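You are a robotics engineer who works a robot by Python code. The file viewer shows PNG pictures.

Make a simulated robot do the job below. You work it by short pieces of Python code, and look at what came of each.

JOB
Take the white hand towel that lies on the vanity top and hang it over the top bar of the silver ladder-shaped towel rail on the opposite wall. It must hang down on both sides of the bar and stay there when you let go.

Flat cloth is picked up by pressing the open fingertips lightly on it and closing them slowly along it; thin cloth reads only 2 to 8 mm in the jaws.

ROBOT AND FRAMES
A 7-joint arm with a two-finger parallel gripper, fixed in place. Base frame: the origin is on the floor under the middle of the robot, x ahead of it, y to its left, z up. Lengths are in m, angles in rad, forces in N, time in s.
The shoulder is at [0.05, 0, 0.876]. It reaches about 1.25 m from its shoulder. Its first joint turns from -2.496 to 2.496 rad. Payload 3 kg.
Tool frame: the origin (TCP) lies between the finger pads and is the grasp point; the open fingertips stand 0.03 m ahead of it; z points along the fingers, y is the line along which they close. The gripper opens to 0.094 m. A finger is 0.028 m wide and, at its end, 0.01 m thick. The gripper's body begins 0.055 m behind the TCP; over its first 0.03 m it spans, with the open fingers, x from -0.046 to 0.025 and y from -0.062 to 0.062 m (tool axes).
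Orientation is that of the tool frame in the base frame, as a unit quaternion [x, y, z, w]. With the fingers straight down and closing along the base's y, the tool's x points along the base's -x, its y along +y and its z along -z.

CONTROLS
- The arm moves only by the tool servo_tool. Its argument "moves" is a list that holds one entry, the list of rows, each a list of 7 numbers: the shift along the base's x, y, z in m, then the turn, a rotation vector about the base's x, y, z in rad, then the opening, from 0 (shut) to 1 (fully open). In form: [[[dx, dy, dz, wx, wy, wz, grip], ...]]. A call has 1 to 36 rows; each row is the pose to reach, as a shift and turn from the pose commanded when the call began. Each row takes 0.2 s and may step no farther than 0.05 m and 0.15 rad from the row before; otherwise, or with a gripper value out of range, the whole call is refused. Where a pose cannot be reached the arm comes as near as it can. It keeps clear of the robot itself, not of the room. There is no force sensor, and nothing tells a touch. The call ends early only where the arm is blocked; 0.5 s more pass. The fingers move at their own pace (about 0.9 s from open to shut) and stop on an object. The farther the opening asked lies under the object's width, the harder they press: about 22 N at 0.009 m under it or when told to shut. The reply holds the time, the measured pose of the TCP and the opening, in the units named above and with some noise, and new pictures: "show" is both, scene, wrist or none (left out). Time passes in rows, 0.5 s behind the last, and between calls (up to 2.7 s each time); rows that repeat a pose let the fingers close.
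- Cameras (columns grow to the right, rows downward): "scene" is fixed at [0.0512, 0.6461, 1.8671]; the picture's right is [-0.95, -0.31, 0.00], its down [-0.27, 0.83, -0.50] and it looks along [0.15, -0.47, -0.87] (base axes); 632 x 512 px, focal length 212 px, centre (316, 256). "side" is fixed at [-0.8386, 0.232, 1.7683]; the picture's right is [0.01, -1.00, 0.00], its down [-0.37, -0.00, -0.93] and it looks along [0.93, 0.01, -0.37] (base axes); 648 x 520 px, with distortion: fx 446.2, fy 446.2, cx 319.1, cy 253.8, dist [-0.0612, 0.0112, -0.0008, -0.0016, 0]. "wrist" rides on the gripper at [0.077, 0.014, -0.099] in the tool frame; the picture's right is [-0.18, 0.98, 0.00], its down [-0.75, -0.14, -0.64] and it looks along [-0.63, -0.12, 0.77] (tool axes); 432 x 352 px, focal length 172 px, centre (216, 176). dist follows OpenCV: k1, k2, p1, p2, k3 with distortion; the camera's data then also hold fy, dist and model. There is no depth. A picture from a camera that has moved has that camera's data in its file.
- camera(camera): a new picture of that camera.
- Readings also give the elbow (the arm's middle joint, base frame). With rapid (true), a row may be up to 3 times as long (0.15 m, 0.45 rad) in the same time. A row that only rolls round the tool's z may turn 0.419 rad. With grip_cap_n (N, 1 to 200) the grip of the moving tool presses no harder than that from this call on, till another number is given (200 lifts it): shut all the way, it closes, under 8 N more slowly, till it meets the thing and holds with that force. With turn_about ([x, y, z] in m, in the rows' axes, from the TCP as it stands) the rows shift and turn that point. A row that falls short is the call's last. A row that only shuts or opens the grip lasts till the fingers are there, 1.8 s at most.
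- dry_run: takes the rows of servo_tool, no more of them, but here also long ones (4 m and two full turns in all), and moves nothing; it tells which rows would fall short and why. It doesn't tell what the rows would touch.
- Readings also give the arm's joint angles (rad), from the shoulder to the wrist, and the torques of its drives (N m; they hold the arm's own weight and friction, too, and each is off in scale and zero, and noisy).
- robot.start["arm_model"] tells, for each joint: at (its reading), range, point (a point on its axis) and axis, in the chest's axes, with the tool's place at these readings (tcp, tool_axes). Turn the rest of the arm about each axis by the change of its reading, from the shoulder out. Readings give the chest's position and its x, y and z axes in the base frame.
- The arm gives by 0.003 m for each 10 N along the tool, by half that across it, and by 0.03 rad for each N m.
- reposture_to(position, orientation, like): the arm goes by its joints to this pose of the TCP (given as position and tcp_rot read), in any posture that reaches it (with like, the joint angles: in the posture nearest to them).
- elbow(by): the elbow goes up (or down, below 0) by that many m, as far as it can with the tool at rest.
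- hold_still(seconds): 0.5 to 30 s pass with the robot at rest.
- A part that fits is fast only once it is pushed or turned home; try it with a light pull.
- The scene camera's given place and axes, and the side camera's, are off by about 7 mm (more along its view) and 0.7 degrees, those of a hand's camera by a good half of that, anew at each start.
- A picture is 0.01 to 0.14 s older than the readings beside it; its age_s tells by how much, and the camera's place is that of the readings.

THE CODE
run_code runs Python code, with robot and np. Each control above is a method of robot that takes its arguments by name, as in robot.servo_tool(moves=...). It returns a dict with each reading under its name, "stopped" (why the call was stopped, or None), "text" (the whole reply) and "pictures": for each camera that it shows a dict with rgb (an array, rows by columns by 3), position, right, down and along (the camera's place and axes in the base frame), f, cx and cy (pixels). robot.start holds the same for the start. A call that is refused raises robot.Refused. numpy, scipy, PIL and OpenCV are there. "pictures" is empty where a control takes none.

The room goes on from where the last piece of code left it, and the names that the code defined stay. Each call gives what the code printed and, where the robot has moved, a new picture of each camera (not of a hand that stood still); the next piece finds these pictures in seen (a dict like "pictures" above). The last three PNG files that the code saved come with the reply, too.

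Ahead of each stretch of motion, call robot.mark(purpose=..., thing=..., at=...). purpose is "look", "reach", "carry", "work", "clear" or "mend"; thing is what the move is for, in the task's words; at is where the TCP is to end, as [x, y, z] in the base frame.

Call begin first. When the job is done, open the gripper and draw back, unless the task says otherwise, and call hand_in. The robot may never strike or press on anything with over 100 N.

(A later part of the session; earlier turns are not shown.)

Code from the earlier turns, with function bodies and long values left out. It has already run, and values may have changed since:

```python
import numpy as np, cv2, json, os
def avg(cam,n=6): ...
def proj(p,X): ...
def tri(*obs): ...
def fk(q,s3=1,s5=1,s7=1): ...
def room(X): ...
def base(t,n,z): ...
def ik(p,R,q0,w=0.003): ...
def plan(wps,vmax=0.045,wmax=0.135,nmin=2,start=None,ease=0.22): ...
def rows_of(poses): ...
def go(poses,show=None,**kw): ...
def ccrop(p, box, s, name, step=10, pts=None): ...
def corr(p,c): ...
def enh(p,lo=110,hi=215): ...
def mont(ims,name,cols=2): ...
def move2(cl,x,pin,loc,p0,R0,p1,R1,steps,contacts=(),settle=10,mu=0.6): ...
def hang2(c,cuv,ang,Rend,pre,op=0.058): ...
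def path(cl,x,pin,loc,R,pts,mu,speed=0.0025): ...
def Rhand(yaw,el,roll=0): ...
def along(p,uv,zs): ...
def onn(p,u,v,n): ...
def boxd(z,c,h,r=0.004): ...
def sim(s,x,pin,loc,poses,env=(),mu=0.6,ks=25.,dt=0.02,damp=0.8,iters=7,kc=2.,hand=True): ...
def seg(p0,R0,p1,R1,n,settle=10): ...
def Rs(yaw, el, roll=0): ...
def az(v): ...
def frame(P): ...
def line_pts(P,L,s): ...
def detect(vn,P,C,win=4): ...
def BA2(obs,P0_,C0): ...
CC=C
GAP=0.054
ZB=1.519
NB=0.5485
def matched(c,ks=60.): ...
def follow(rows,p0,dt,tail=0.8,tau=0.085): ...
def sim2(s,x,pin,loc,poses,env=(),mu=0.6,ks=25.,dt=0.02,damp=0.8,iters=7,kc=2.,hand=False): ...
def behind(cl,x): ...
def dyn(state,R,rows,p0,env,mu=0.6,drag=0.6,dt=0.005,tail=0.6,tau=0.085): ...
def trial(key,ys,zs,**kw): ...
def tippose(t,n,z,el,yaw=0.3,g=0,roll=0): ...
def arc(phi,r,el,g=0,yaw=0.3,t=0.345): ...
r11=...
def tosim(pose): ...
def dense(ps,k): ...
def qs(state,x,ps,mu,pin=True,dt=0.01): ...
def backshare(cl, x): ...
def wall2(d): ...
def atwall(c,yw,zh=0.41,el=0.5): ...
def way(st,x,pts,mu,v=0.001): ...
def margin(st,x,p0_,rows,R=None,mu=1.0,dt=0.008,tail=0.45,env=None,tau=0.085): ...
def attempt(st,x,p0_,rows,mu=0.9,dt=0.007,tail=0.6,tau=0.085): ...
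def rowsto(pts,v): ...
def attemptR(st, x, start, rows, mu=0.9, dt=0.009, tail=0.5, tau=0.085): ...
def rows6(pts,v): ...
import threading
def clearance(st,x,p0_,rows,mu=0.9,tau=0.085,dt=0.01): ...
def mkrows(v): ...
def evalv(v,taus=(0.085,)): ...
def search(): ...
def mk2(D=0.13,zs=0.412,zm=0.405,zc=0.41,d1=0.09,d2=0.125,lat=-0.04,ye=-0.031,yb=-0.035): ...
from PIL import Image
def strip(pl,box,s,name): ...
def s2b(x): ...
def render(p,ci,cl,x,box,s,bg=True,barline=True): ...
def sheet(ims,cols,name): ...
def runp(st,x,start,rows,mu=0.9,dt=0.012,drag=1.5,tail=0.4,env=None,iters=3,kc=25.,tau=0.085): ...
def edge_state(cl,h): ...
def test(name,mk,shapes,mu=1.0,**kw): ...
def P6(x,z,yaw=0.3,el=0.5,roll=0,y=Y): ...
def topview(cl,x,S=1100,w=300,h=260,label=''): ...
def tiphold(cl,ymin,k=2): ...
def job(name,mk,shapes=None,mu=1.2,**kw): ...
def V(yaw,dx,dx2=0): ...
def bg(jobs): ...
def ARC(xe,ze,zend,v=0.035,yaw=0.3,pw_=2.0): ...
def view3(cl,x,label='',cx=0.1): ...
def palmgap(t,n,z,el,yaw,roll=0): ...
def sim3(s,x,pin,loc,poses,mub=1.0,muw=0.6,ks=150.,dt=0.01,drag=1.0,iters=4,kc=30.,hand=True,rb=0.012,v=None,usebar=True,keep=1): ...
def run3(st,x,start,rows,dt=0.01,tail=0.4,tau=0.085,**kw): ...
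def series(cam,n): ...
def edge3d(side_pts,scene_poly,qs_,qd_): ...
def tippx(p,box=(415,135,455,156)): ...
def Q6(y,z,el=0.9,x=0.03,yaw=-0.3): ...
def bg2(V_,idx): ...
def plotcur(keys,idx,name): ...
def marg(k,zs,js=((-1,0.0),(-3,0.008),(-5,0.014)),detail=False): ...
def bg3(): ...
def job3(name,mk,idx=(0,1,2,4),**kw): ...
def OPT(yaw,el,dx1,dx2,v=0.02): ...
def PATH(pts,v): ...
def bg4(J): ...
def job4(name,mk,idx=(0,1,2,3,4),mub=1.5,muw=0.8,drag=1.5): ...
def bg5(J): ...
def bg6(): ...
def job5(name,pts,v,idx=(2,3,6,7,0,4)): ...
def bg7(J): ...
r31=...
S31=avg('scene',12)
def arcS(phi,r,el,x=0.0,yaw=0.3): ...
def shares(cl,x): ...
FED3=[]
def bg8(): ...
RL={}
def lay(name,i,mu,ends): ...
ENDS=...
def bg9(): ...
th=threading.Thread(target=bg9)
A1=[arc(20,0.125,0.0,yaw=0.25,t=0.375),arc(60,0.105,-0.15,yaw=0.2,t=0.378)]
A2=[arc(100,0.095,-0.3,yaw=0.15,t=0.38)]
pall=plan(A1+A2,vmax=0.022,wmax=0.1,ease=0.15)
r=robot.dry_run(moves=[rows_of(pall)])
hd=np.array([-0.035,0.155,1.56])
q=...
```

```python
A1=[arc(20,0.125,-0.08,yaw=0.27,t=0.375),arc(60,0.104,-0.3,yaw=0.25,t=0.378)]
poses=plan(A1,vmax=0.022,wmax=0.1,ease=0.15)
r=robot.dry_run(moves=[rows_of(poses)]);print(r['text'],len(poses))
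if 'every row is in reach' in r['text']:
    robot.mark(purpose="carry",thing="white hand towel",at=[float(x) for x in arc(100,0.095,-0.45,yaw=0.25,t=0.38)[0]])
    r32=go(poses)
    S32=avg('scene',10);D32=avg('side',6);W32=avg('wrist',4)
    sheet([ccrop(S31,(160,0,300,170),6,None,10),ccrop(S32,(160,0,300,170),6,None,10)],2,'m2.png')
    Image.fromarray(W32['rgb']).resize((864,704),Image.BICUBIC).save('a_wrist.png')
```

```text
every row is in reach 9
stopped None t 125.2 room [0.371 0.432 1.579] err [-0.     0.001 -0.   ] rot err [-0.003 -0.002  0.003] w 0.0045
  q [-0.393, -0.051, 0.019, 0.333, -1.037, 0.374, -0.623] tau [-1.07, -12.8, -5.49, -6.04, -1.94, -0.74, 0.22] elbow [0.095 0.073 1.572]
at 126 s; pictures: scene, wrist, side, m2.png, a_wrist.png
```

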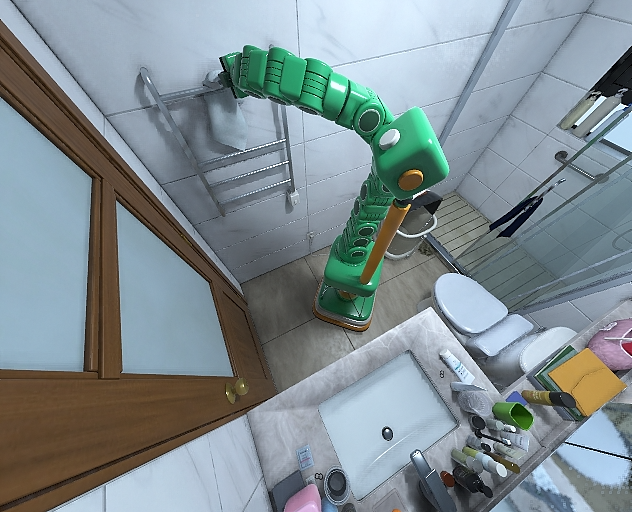

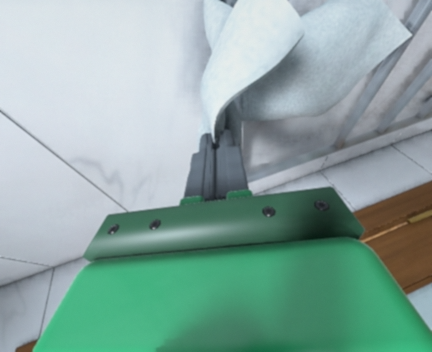

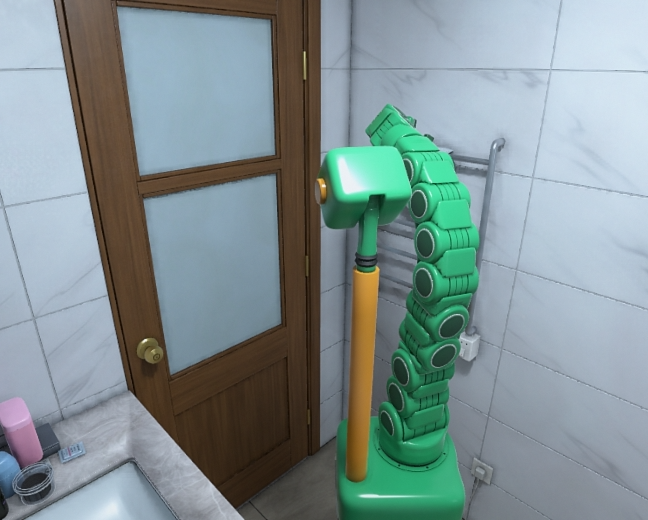

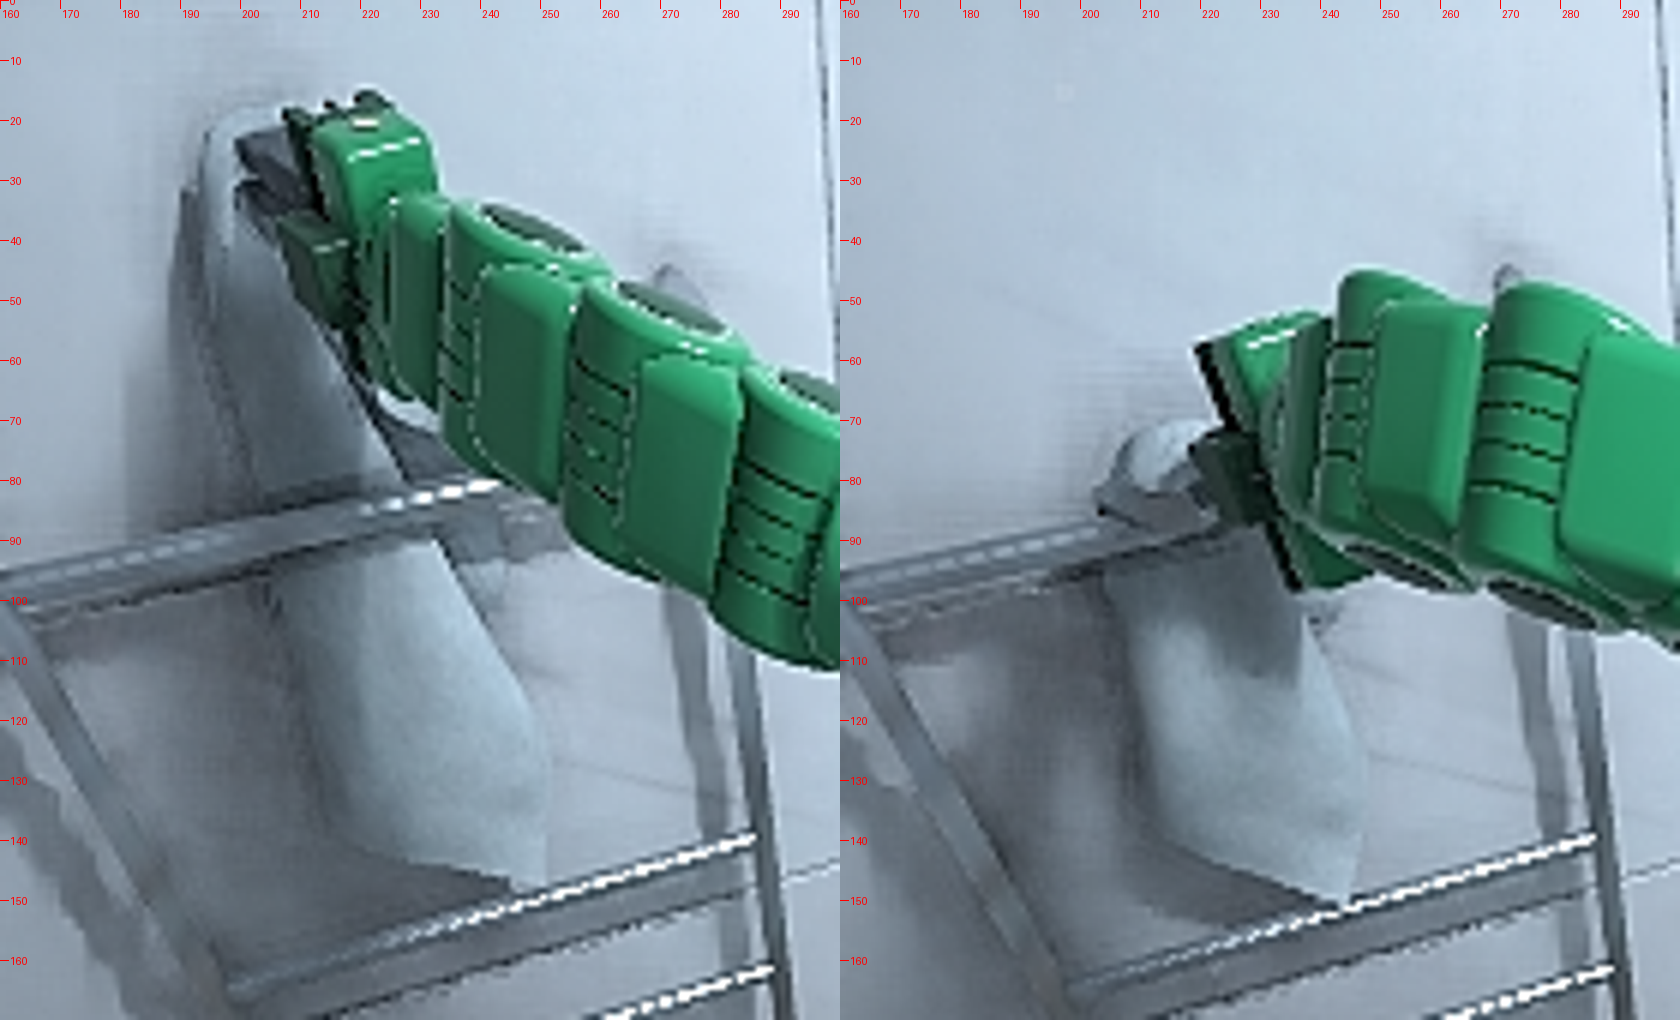

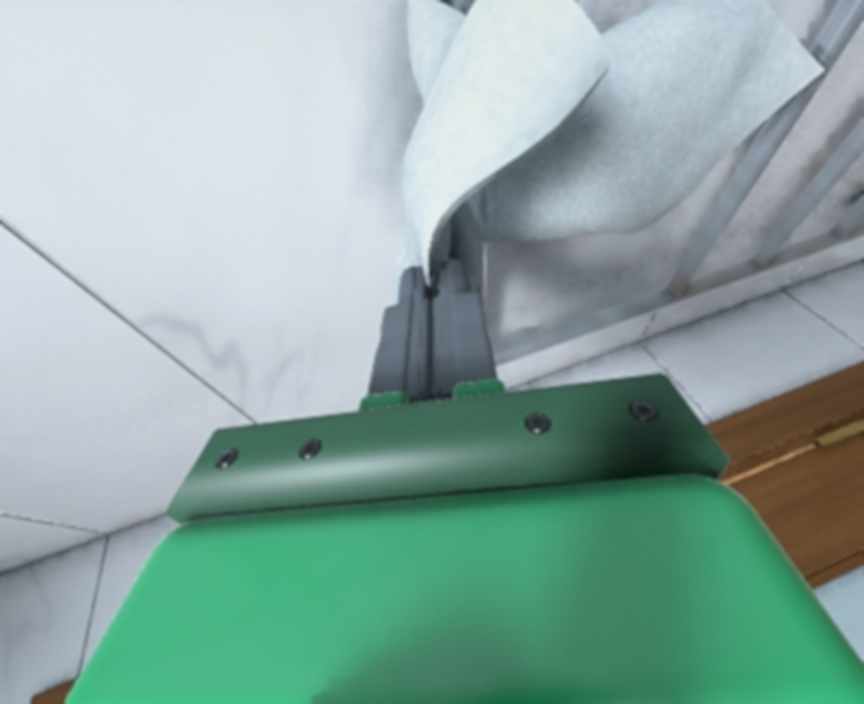

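```python
W32=avg('wrist',10);S32=avg('scene',16)
qs_=corr(S32,CC[0]);qw_=corr(W32,CC[2])
X,e=tri((qs_,(245,151)),(qw_,(411.5,35.5)));print(room(X),e)
X,e=tri((qs_,(214,140)),(qw_,(328,112)));print(room(X),e)
pts=np.array([base(t,NB,ZB) for t in np.arange(0.16,0.6,0.02)]+[base(t,NB,1.26) for t in np.arange(0.16,0.6,0.02)])
ccrop(W32,(170,0,432,170),5,'m.png',10,proj(qw_,pts))
ccrop(enh(S32,60,200),(195,60,265,160),10,'m2.png',5)
```

```text
[0.373 0.542 1.268] [0.0007, 0.0007]
[0.479 0.559 1.336] [0.0038, 0.0038]
at 126 s; pictures: m.png, m2.png
```

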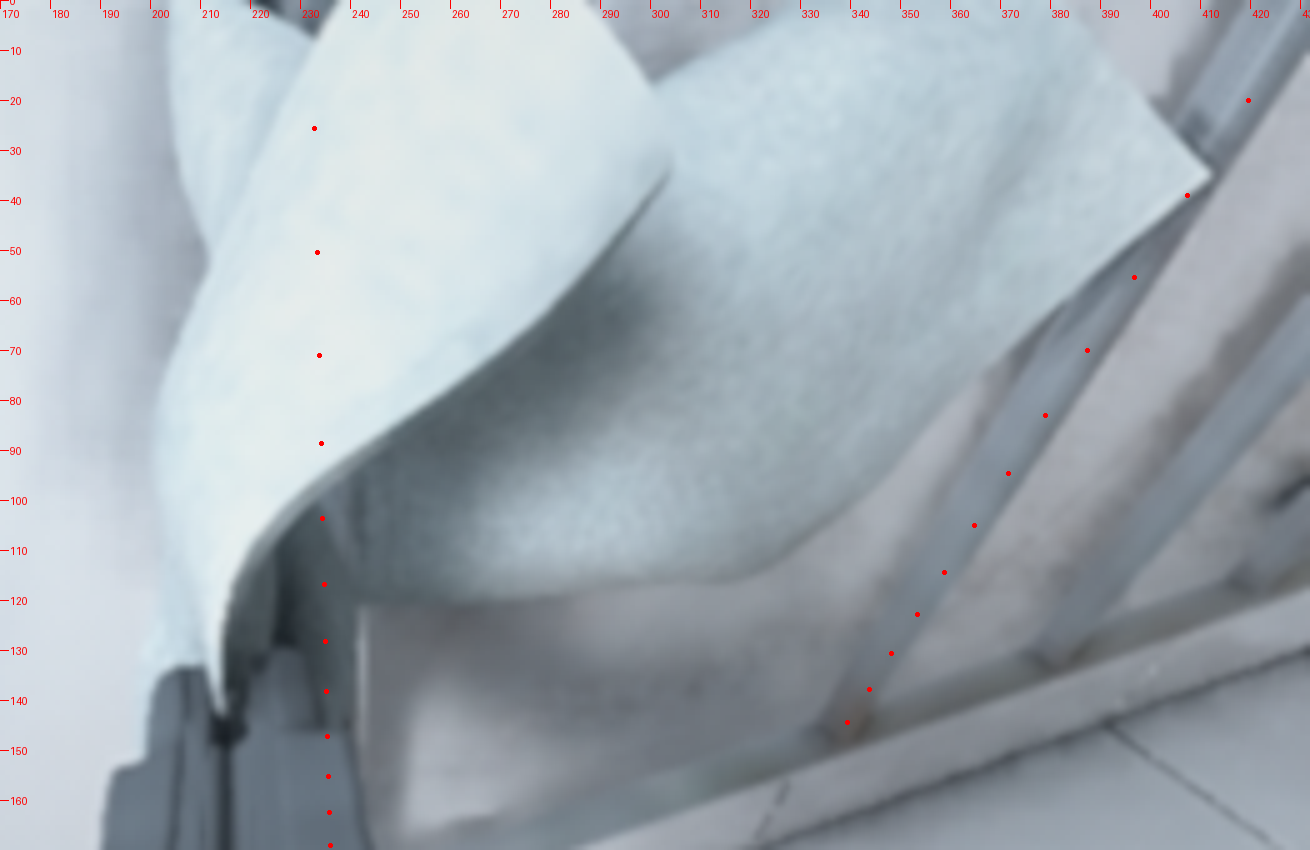

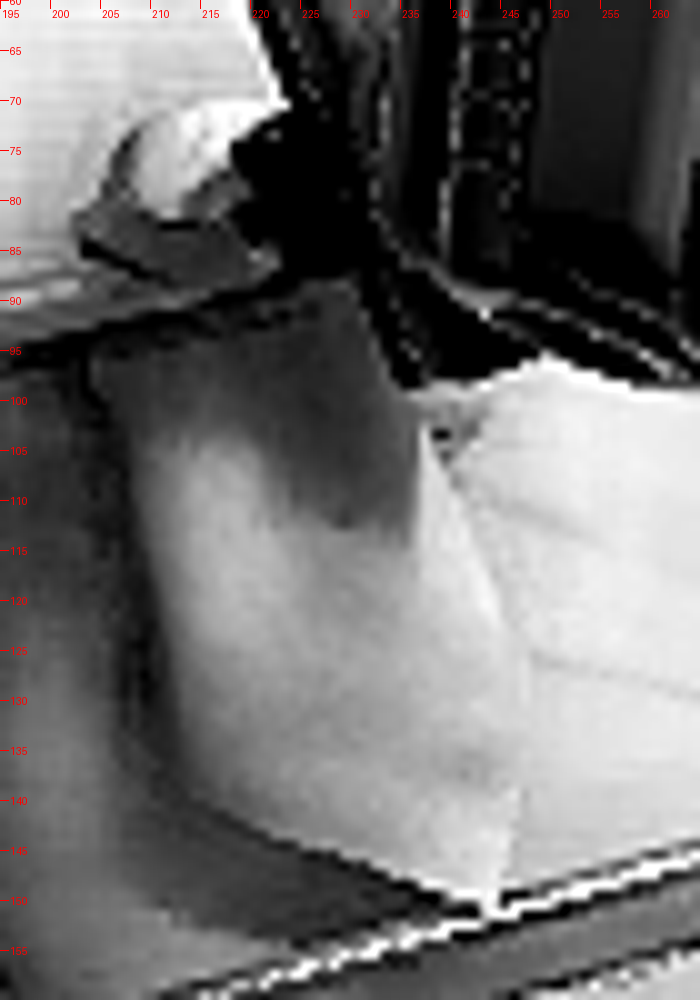

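```python
poses=plan([arc(82,0.101,-0.38,yaw=0.25,t=0.379),arc(103,0.10,-0.46,yaw=0.25,t=0.38)],vmax=0.02,wmax=0.1,ease=0.2)
r=robot.dry_run(moves=[rows_of(poses)]);print(r['text'],len(poses))
if 'every row is in reach' in r['text']:
    robot.mark(purpose="carry",thing="white hand towel",at=[float(x) for x in poses[-1][0]])
    r33=go(poses)
    S33a=avg('scene',3);W33=avg('wrist',6);S33=avg('scene',10)
    sheet([ccrop(S32,(180,50,290,170),7,None,10),ccrop(S33,(180,50,290,170),7,None,10)],2,'m2.png')
    Image.fromarray(W33['rgb']).resize((864,704),Image.BICUBIC).save('a_wrist.png')
```

```text
every row is in reach 5
stopped None t 127.1 room [0.373 0.426 1.509] err [-0.001  0.    -0.001] rot err [-0.001 -0.006 -0.   ] w 0.0045
  q [-0.41, -0.058, 0.038, 0.361, -0.974, 0.391, -0.586] tau [-1.11, -13.29, -4.71, -4.46, -1.87, -0.46, 0.18] elbow [0.09  0.082 1.563]
at 128 s; pictures: scene, wrist, side, m2.png, a_wrist.png
```

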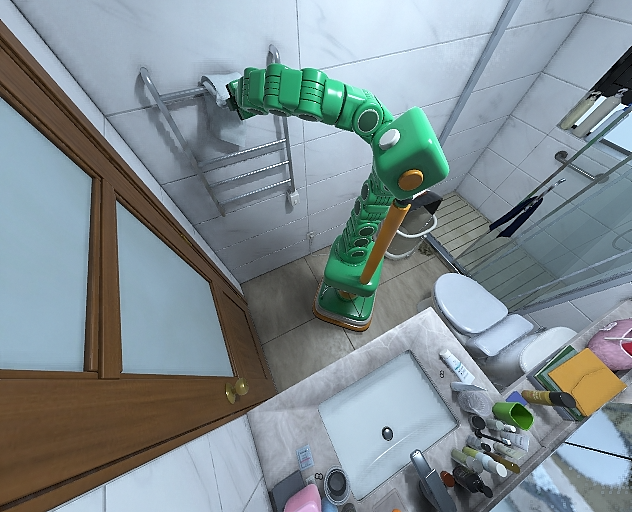

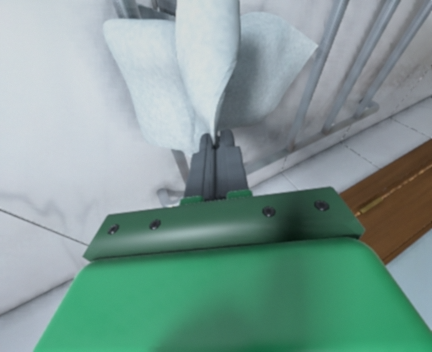

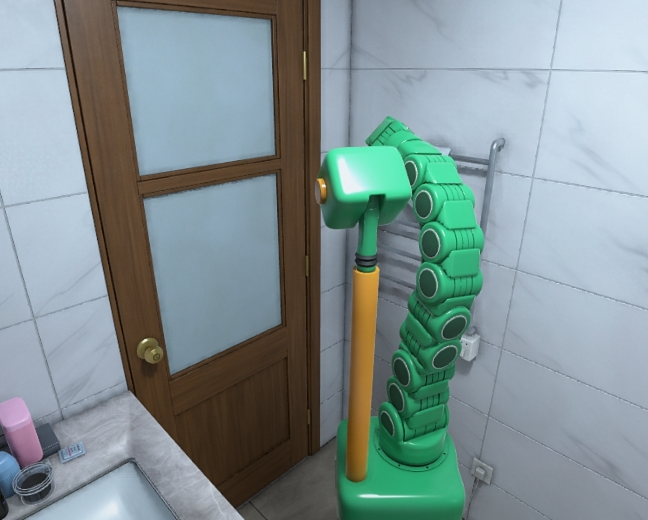

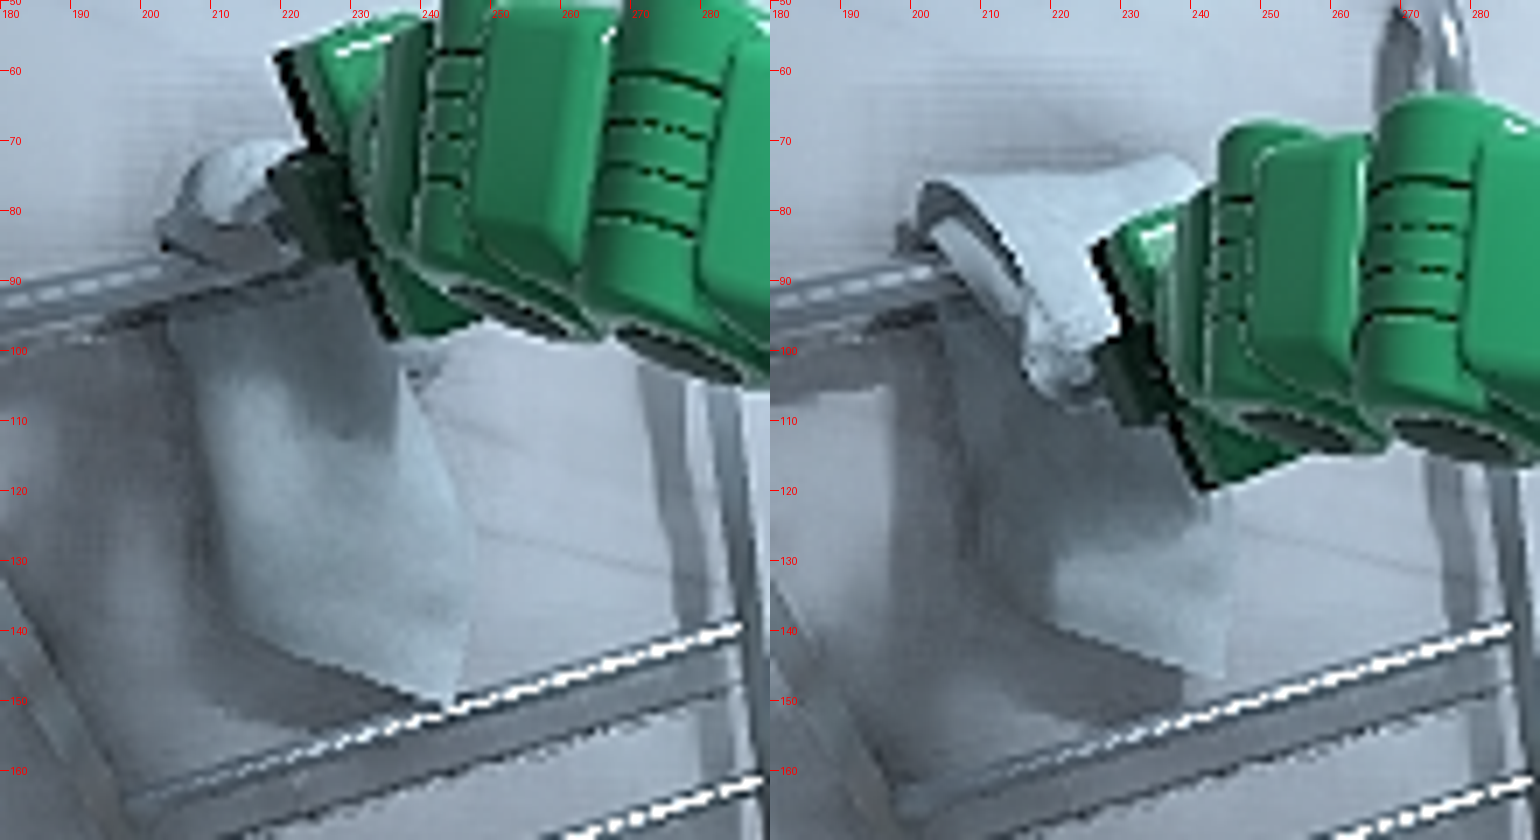

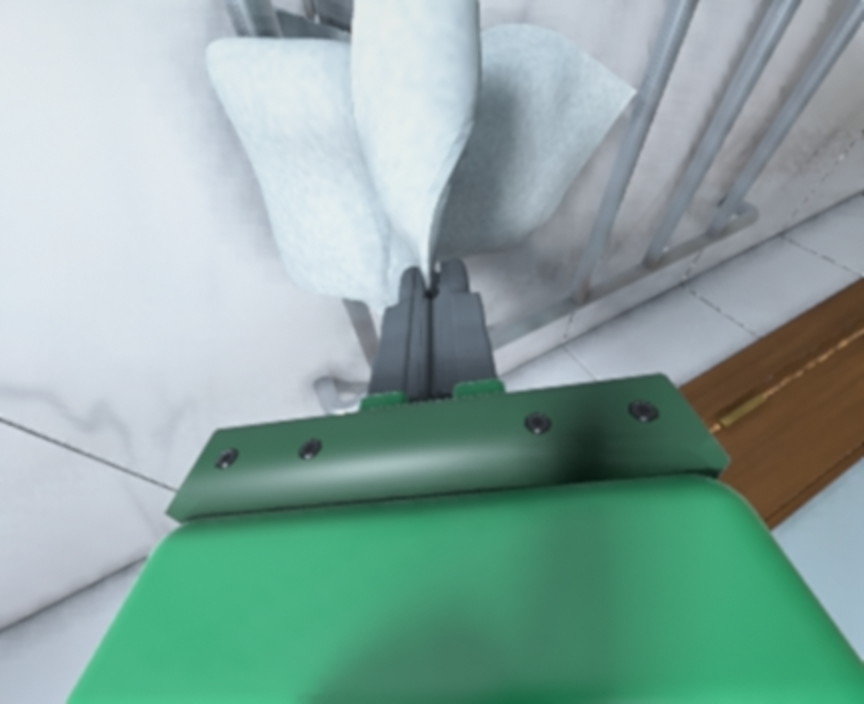

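```python
W33=avg('wrist',12);S33=avg('scene',16);D33=avg('side',10)
qs_=corr(S33,CC[0]);qw_=corr(W33,CC[2])
X,e=tri((qs_,(245,147)),(qw_,(318.5,45)));print('tip',room(X),e)
X,e=tri((qs_,(237.5,72.5)),(qw_,(104,24)));print('arch right',room(X),e)
pts=np.array([base(t,NB,ZB) for t in np.arange(0.16,0.6,0.02)])
ccrop(W33,(80,0,340,200),5,'m.png',10,proj(qw_,pts))
ccrop(S33,(190,60,260,155),11,'m2.png',5)
ccrop(D33,(420,130,480,190),10,'m3.png',5)
```

```text
tip [0.367 0.544 1.285] [0.0011, 0.0011]
arch right [0.308 0.572 1.539] [0.0009, 0.0009]
at 128 s; pictures: m.png, m2.png, m3.png
```

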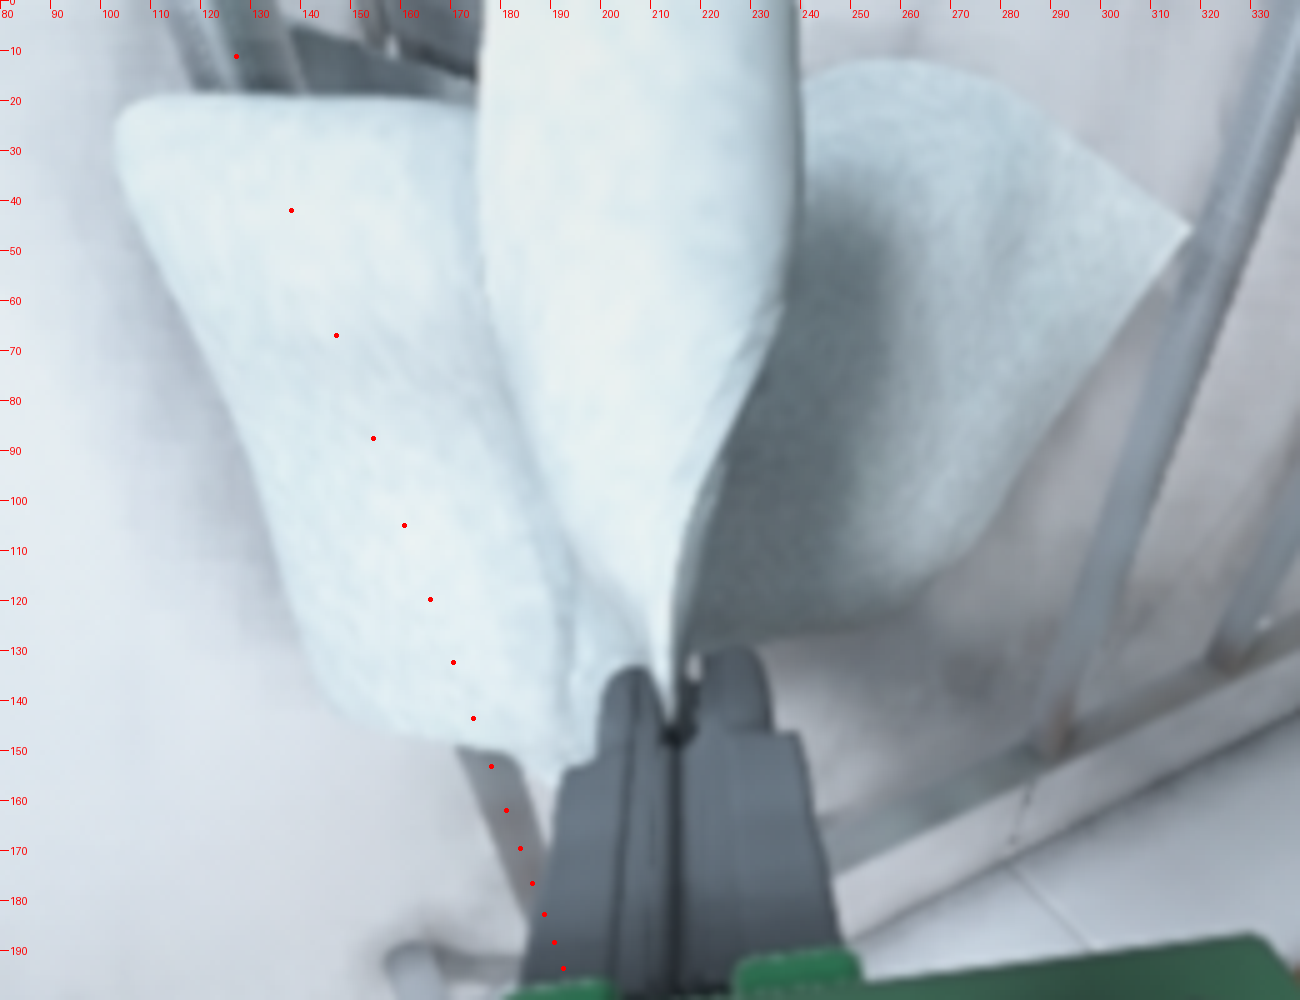

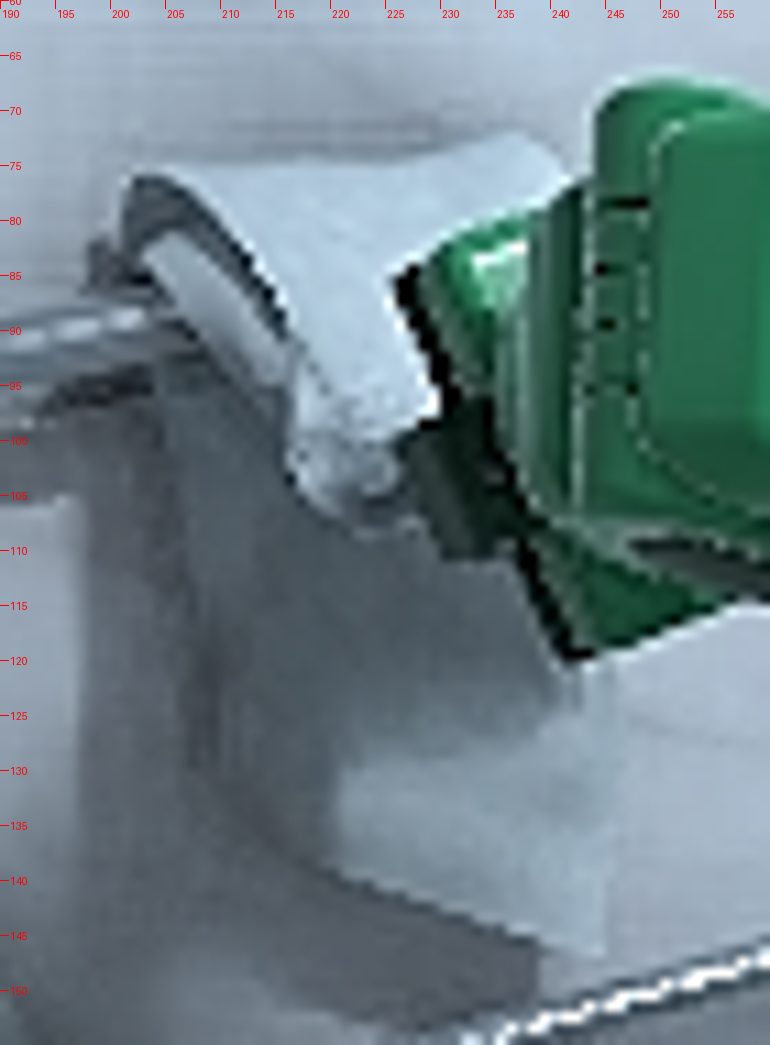

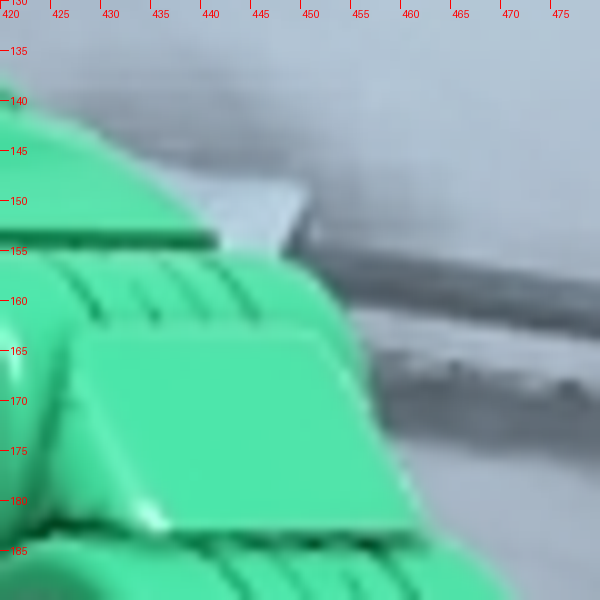

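```python
poses=plan([arc(115,0.102,-0.48,yaw=0.25,t=0.38),arc(127,0.102,-0.5,yaw=0.25,t=0.38)],vmax=0.018,wmax=0.1,ease=0.2)
r=robot.dry_run(moves=[rows_of(poses)]);print(r['text'],len(poses))
if 'every row is in reach' in r['text']:
    robot.mark(purpose="carry",thing="white hand towel",at=[float(x) for x in poses[-1][0]])
    r34=go(poses)
    S34a=avg('scene',3);W34=avg('wrist',8);S34=avg('scene',12)
    sheet([ccrop(S33,(180,50,290,170),7,None,10),ccrop(S34,(180,50,290,170),7,None,10)],2,'m2.png')
    ccrop(W34,(40,0,340,200),4,'m.png',20)
```

```text
every row is in reach 3
stopped None t 128.8 room [0.373 0.442 1.472] err [-0.  0.  0.] rot err [-0.004 -0.007 -0.002] w 0.0045
  q [-0.367, -0.056, 0.052, 0.382, -0.977, 0.372, -0.553] tau [-1.74, -12.6, -5.17, -1.41, -1.79, -0.93, 0.19] elbow [0.09  0.093 1.556]
at 129 s; pictures: scene, wrist, side, m2.png, m.png
```

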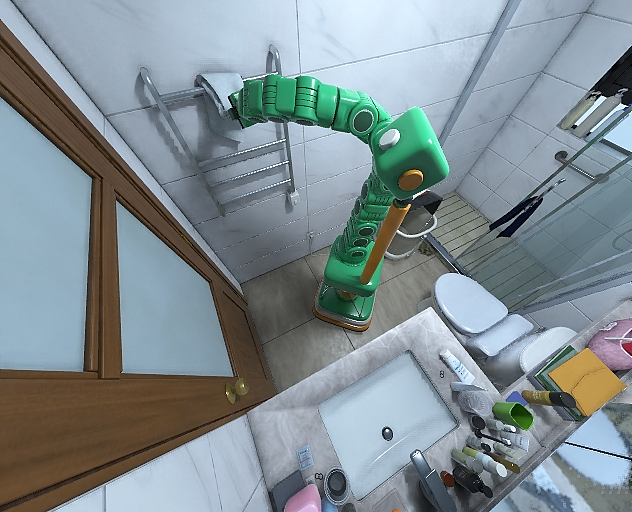

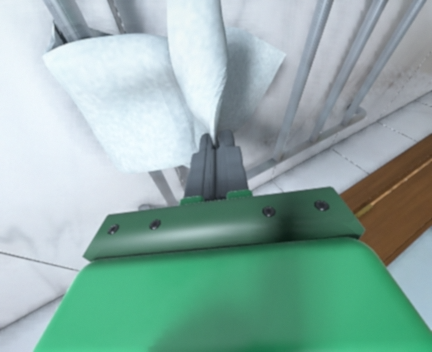

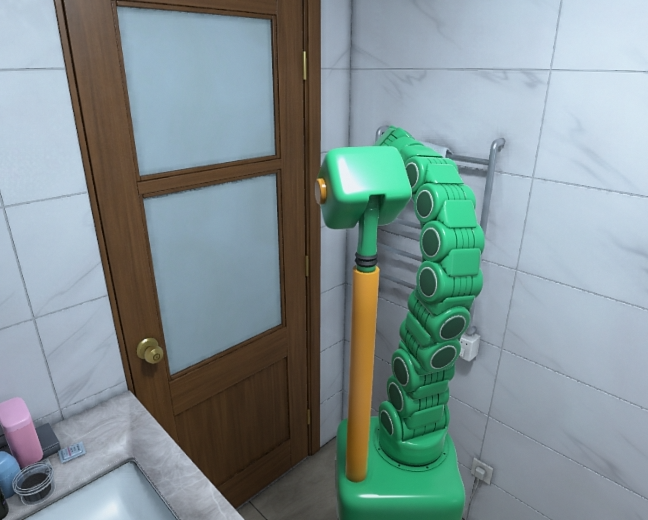

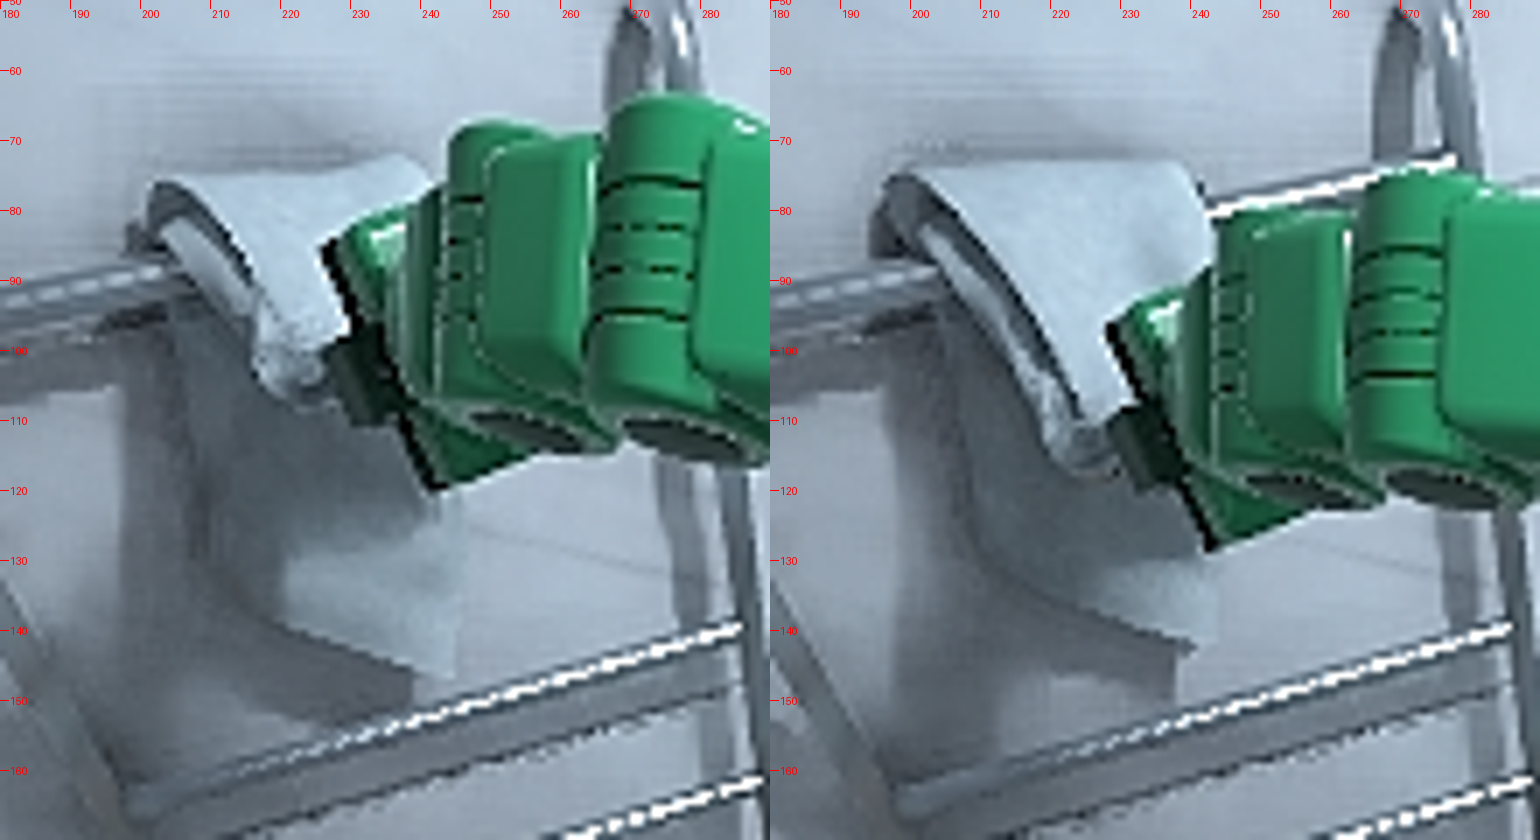

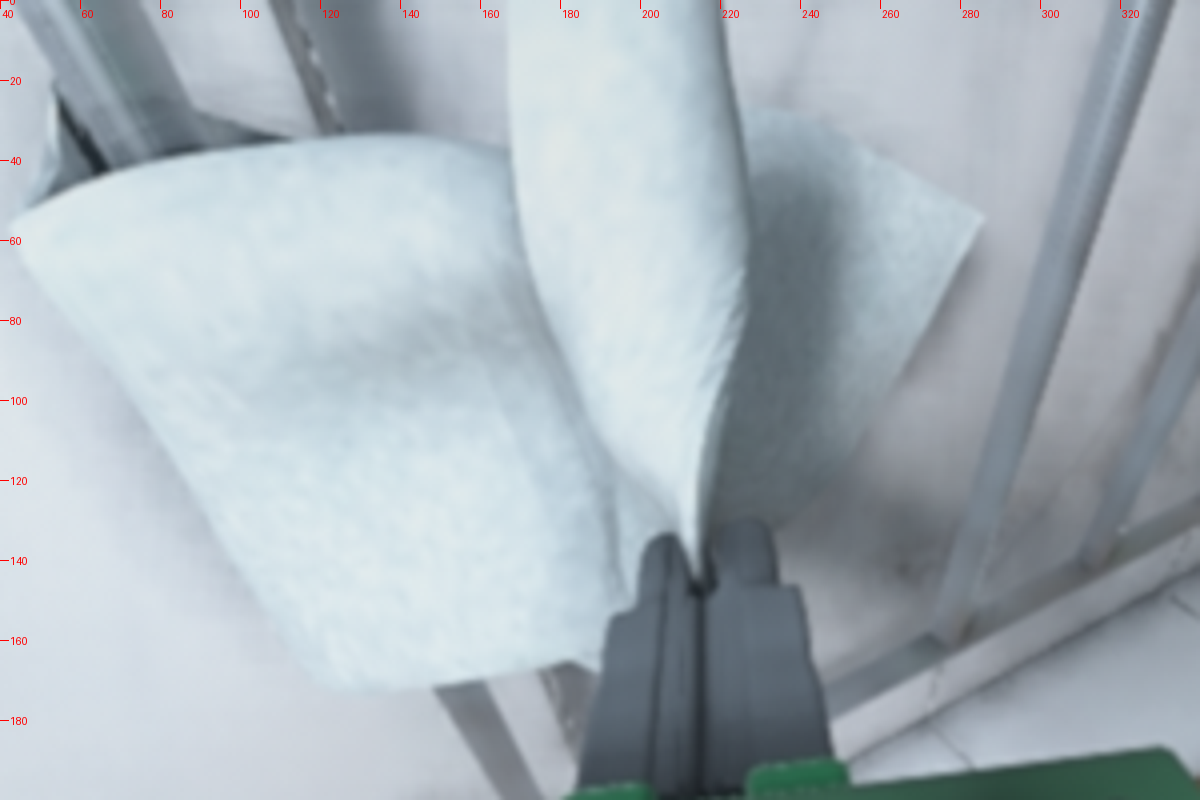

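```python
W34=avg('wrist',12);S34b=avg('scene',16);D34=avg('side',10)
qs_=corr(S34b,CC[0]);qw_=corr(W34,CC[2])
X,e=tri((qs_,(243.5,143)),(qw_,(286.5,54)));print('tip',room(X),e)
X,e=tri((qs_,(198,75)),(qw_,(122,171)));print('arch left',room(X),e)
X,e=tri((qs_,(238,73)),(qw_,(43,56)));print('arch right',room(X),e)
print('change between first and later pictures',np.abs(S34a['rgb'][60:160,185:255].astype(float)-S34b['rgb'][60:160,185:255]).mean())
ccrop(enh(S34b,55,190),(185,62,255,152),11,'m2.png',5)
ccrop(enh(W34,50,230),(30,0,150,80),9,'m.png',10)
ccrop(D34,(420,130,480,190),10,'m3.png',5)
```

```text
tip [0.366 0.562 1.294] [0.0012, 0.0012]
arch left [0.444 0.56  1.556] [0.0003, 0.0003]
arch right [0.312 0.545 1.546] [0.0011, 0.0011]
change between first and later pictures 1.2764761904761905
at 129 s; pictures: m2.png, m.png, m3.png
```

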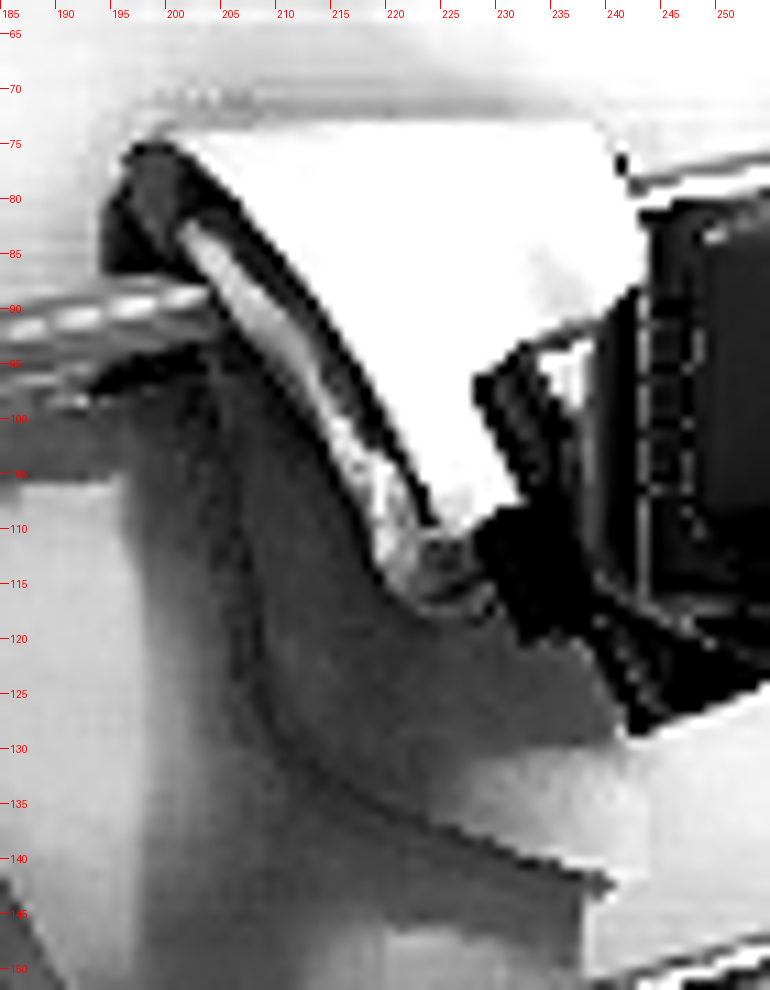

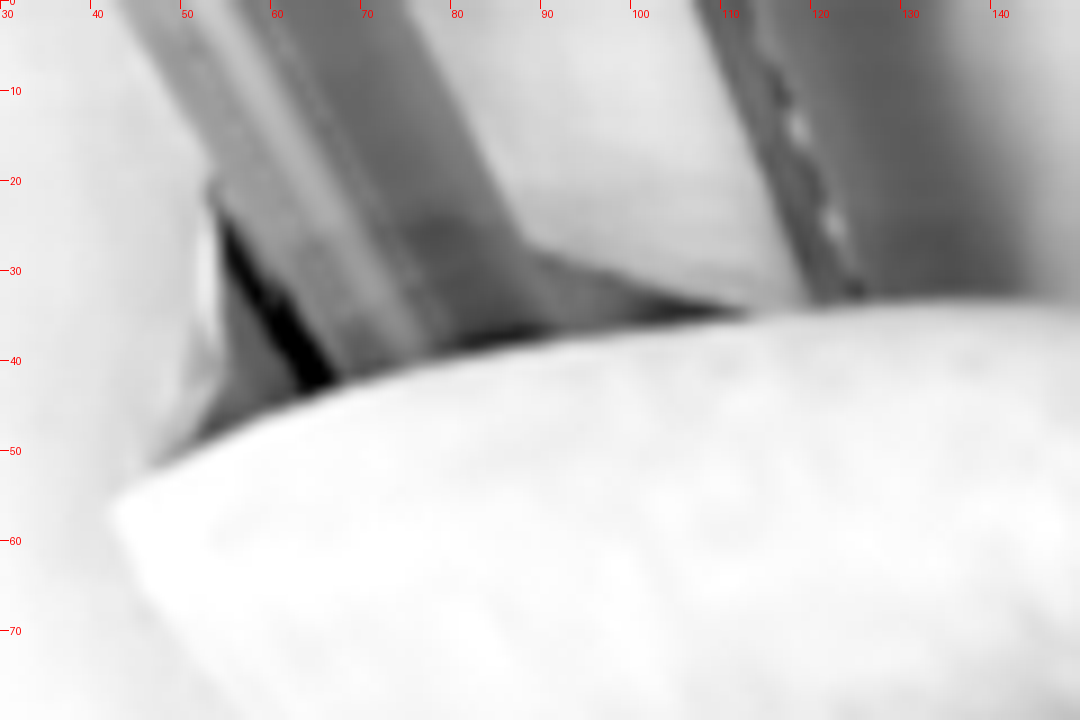

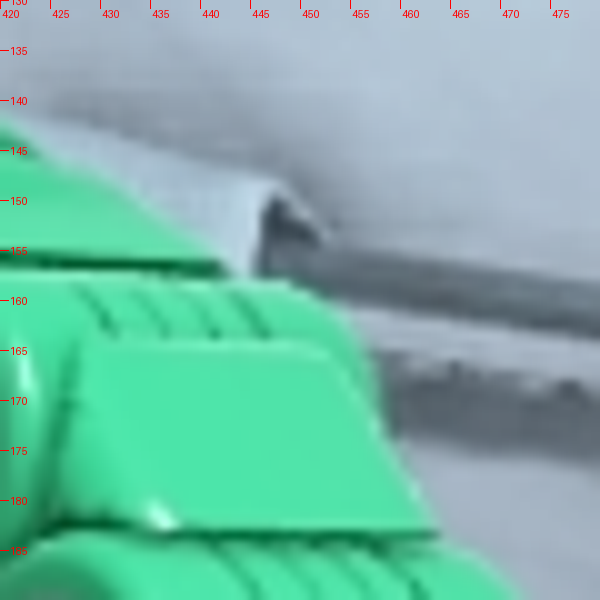

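```python
poses=plan([tippose(0.38,0.491,1.461,-0.5,0.25)],vmax=0.012,wmax=0.1,ease=0.2)
r=robot.dry_run(moves=[rows_of(poses)]);print(r['text'],len(poses))
if 'every row is in reach' in r['text']:
    robot.mark(purpose="carry",thing="white hand towel",at=[float(x) for x in poses[-1][0]])
    r35=go(poses)
    S35a=avg('scene',3);W35=avg('wrist',8);S35=avg('scene',14)
    sheet([ccrop(enh(S34b,55,200),(180,50,290,170),7,None,10),ccrop(enh(S35,55,200),(180,50,290,170),7,None,10)],2,'m2.png')
    ccrop(W35,(0,0,340,220),4,'m.png',20)
```

```text
every row is in reach 3
stopped None t 130.4 room [0.374 0.468 1.475] err [ 0.     0.002 -0.001] rot err [-0.003 -0.003 -0.002] w 0.0045
  q [-0.368, -0.045, 0.086, 0.37, -1.028, 0.374, -0.581] tau [-1.8, -15.25, -5.81, -3.31, -1.86, -0.79, 0.21] elbow [0.095 0.118 1.559]
at 131 s; pictures: scene, wrist, side, m2.png, m.png
```

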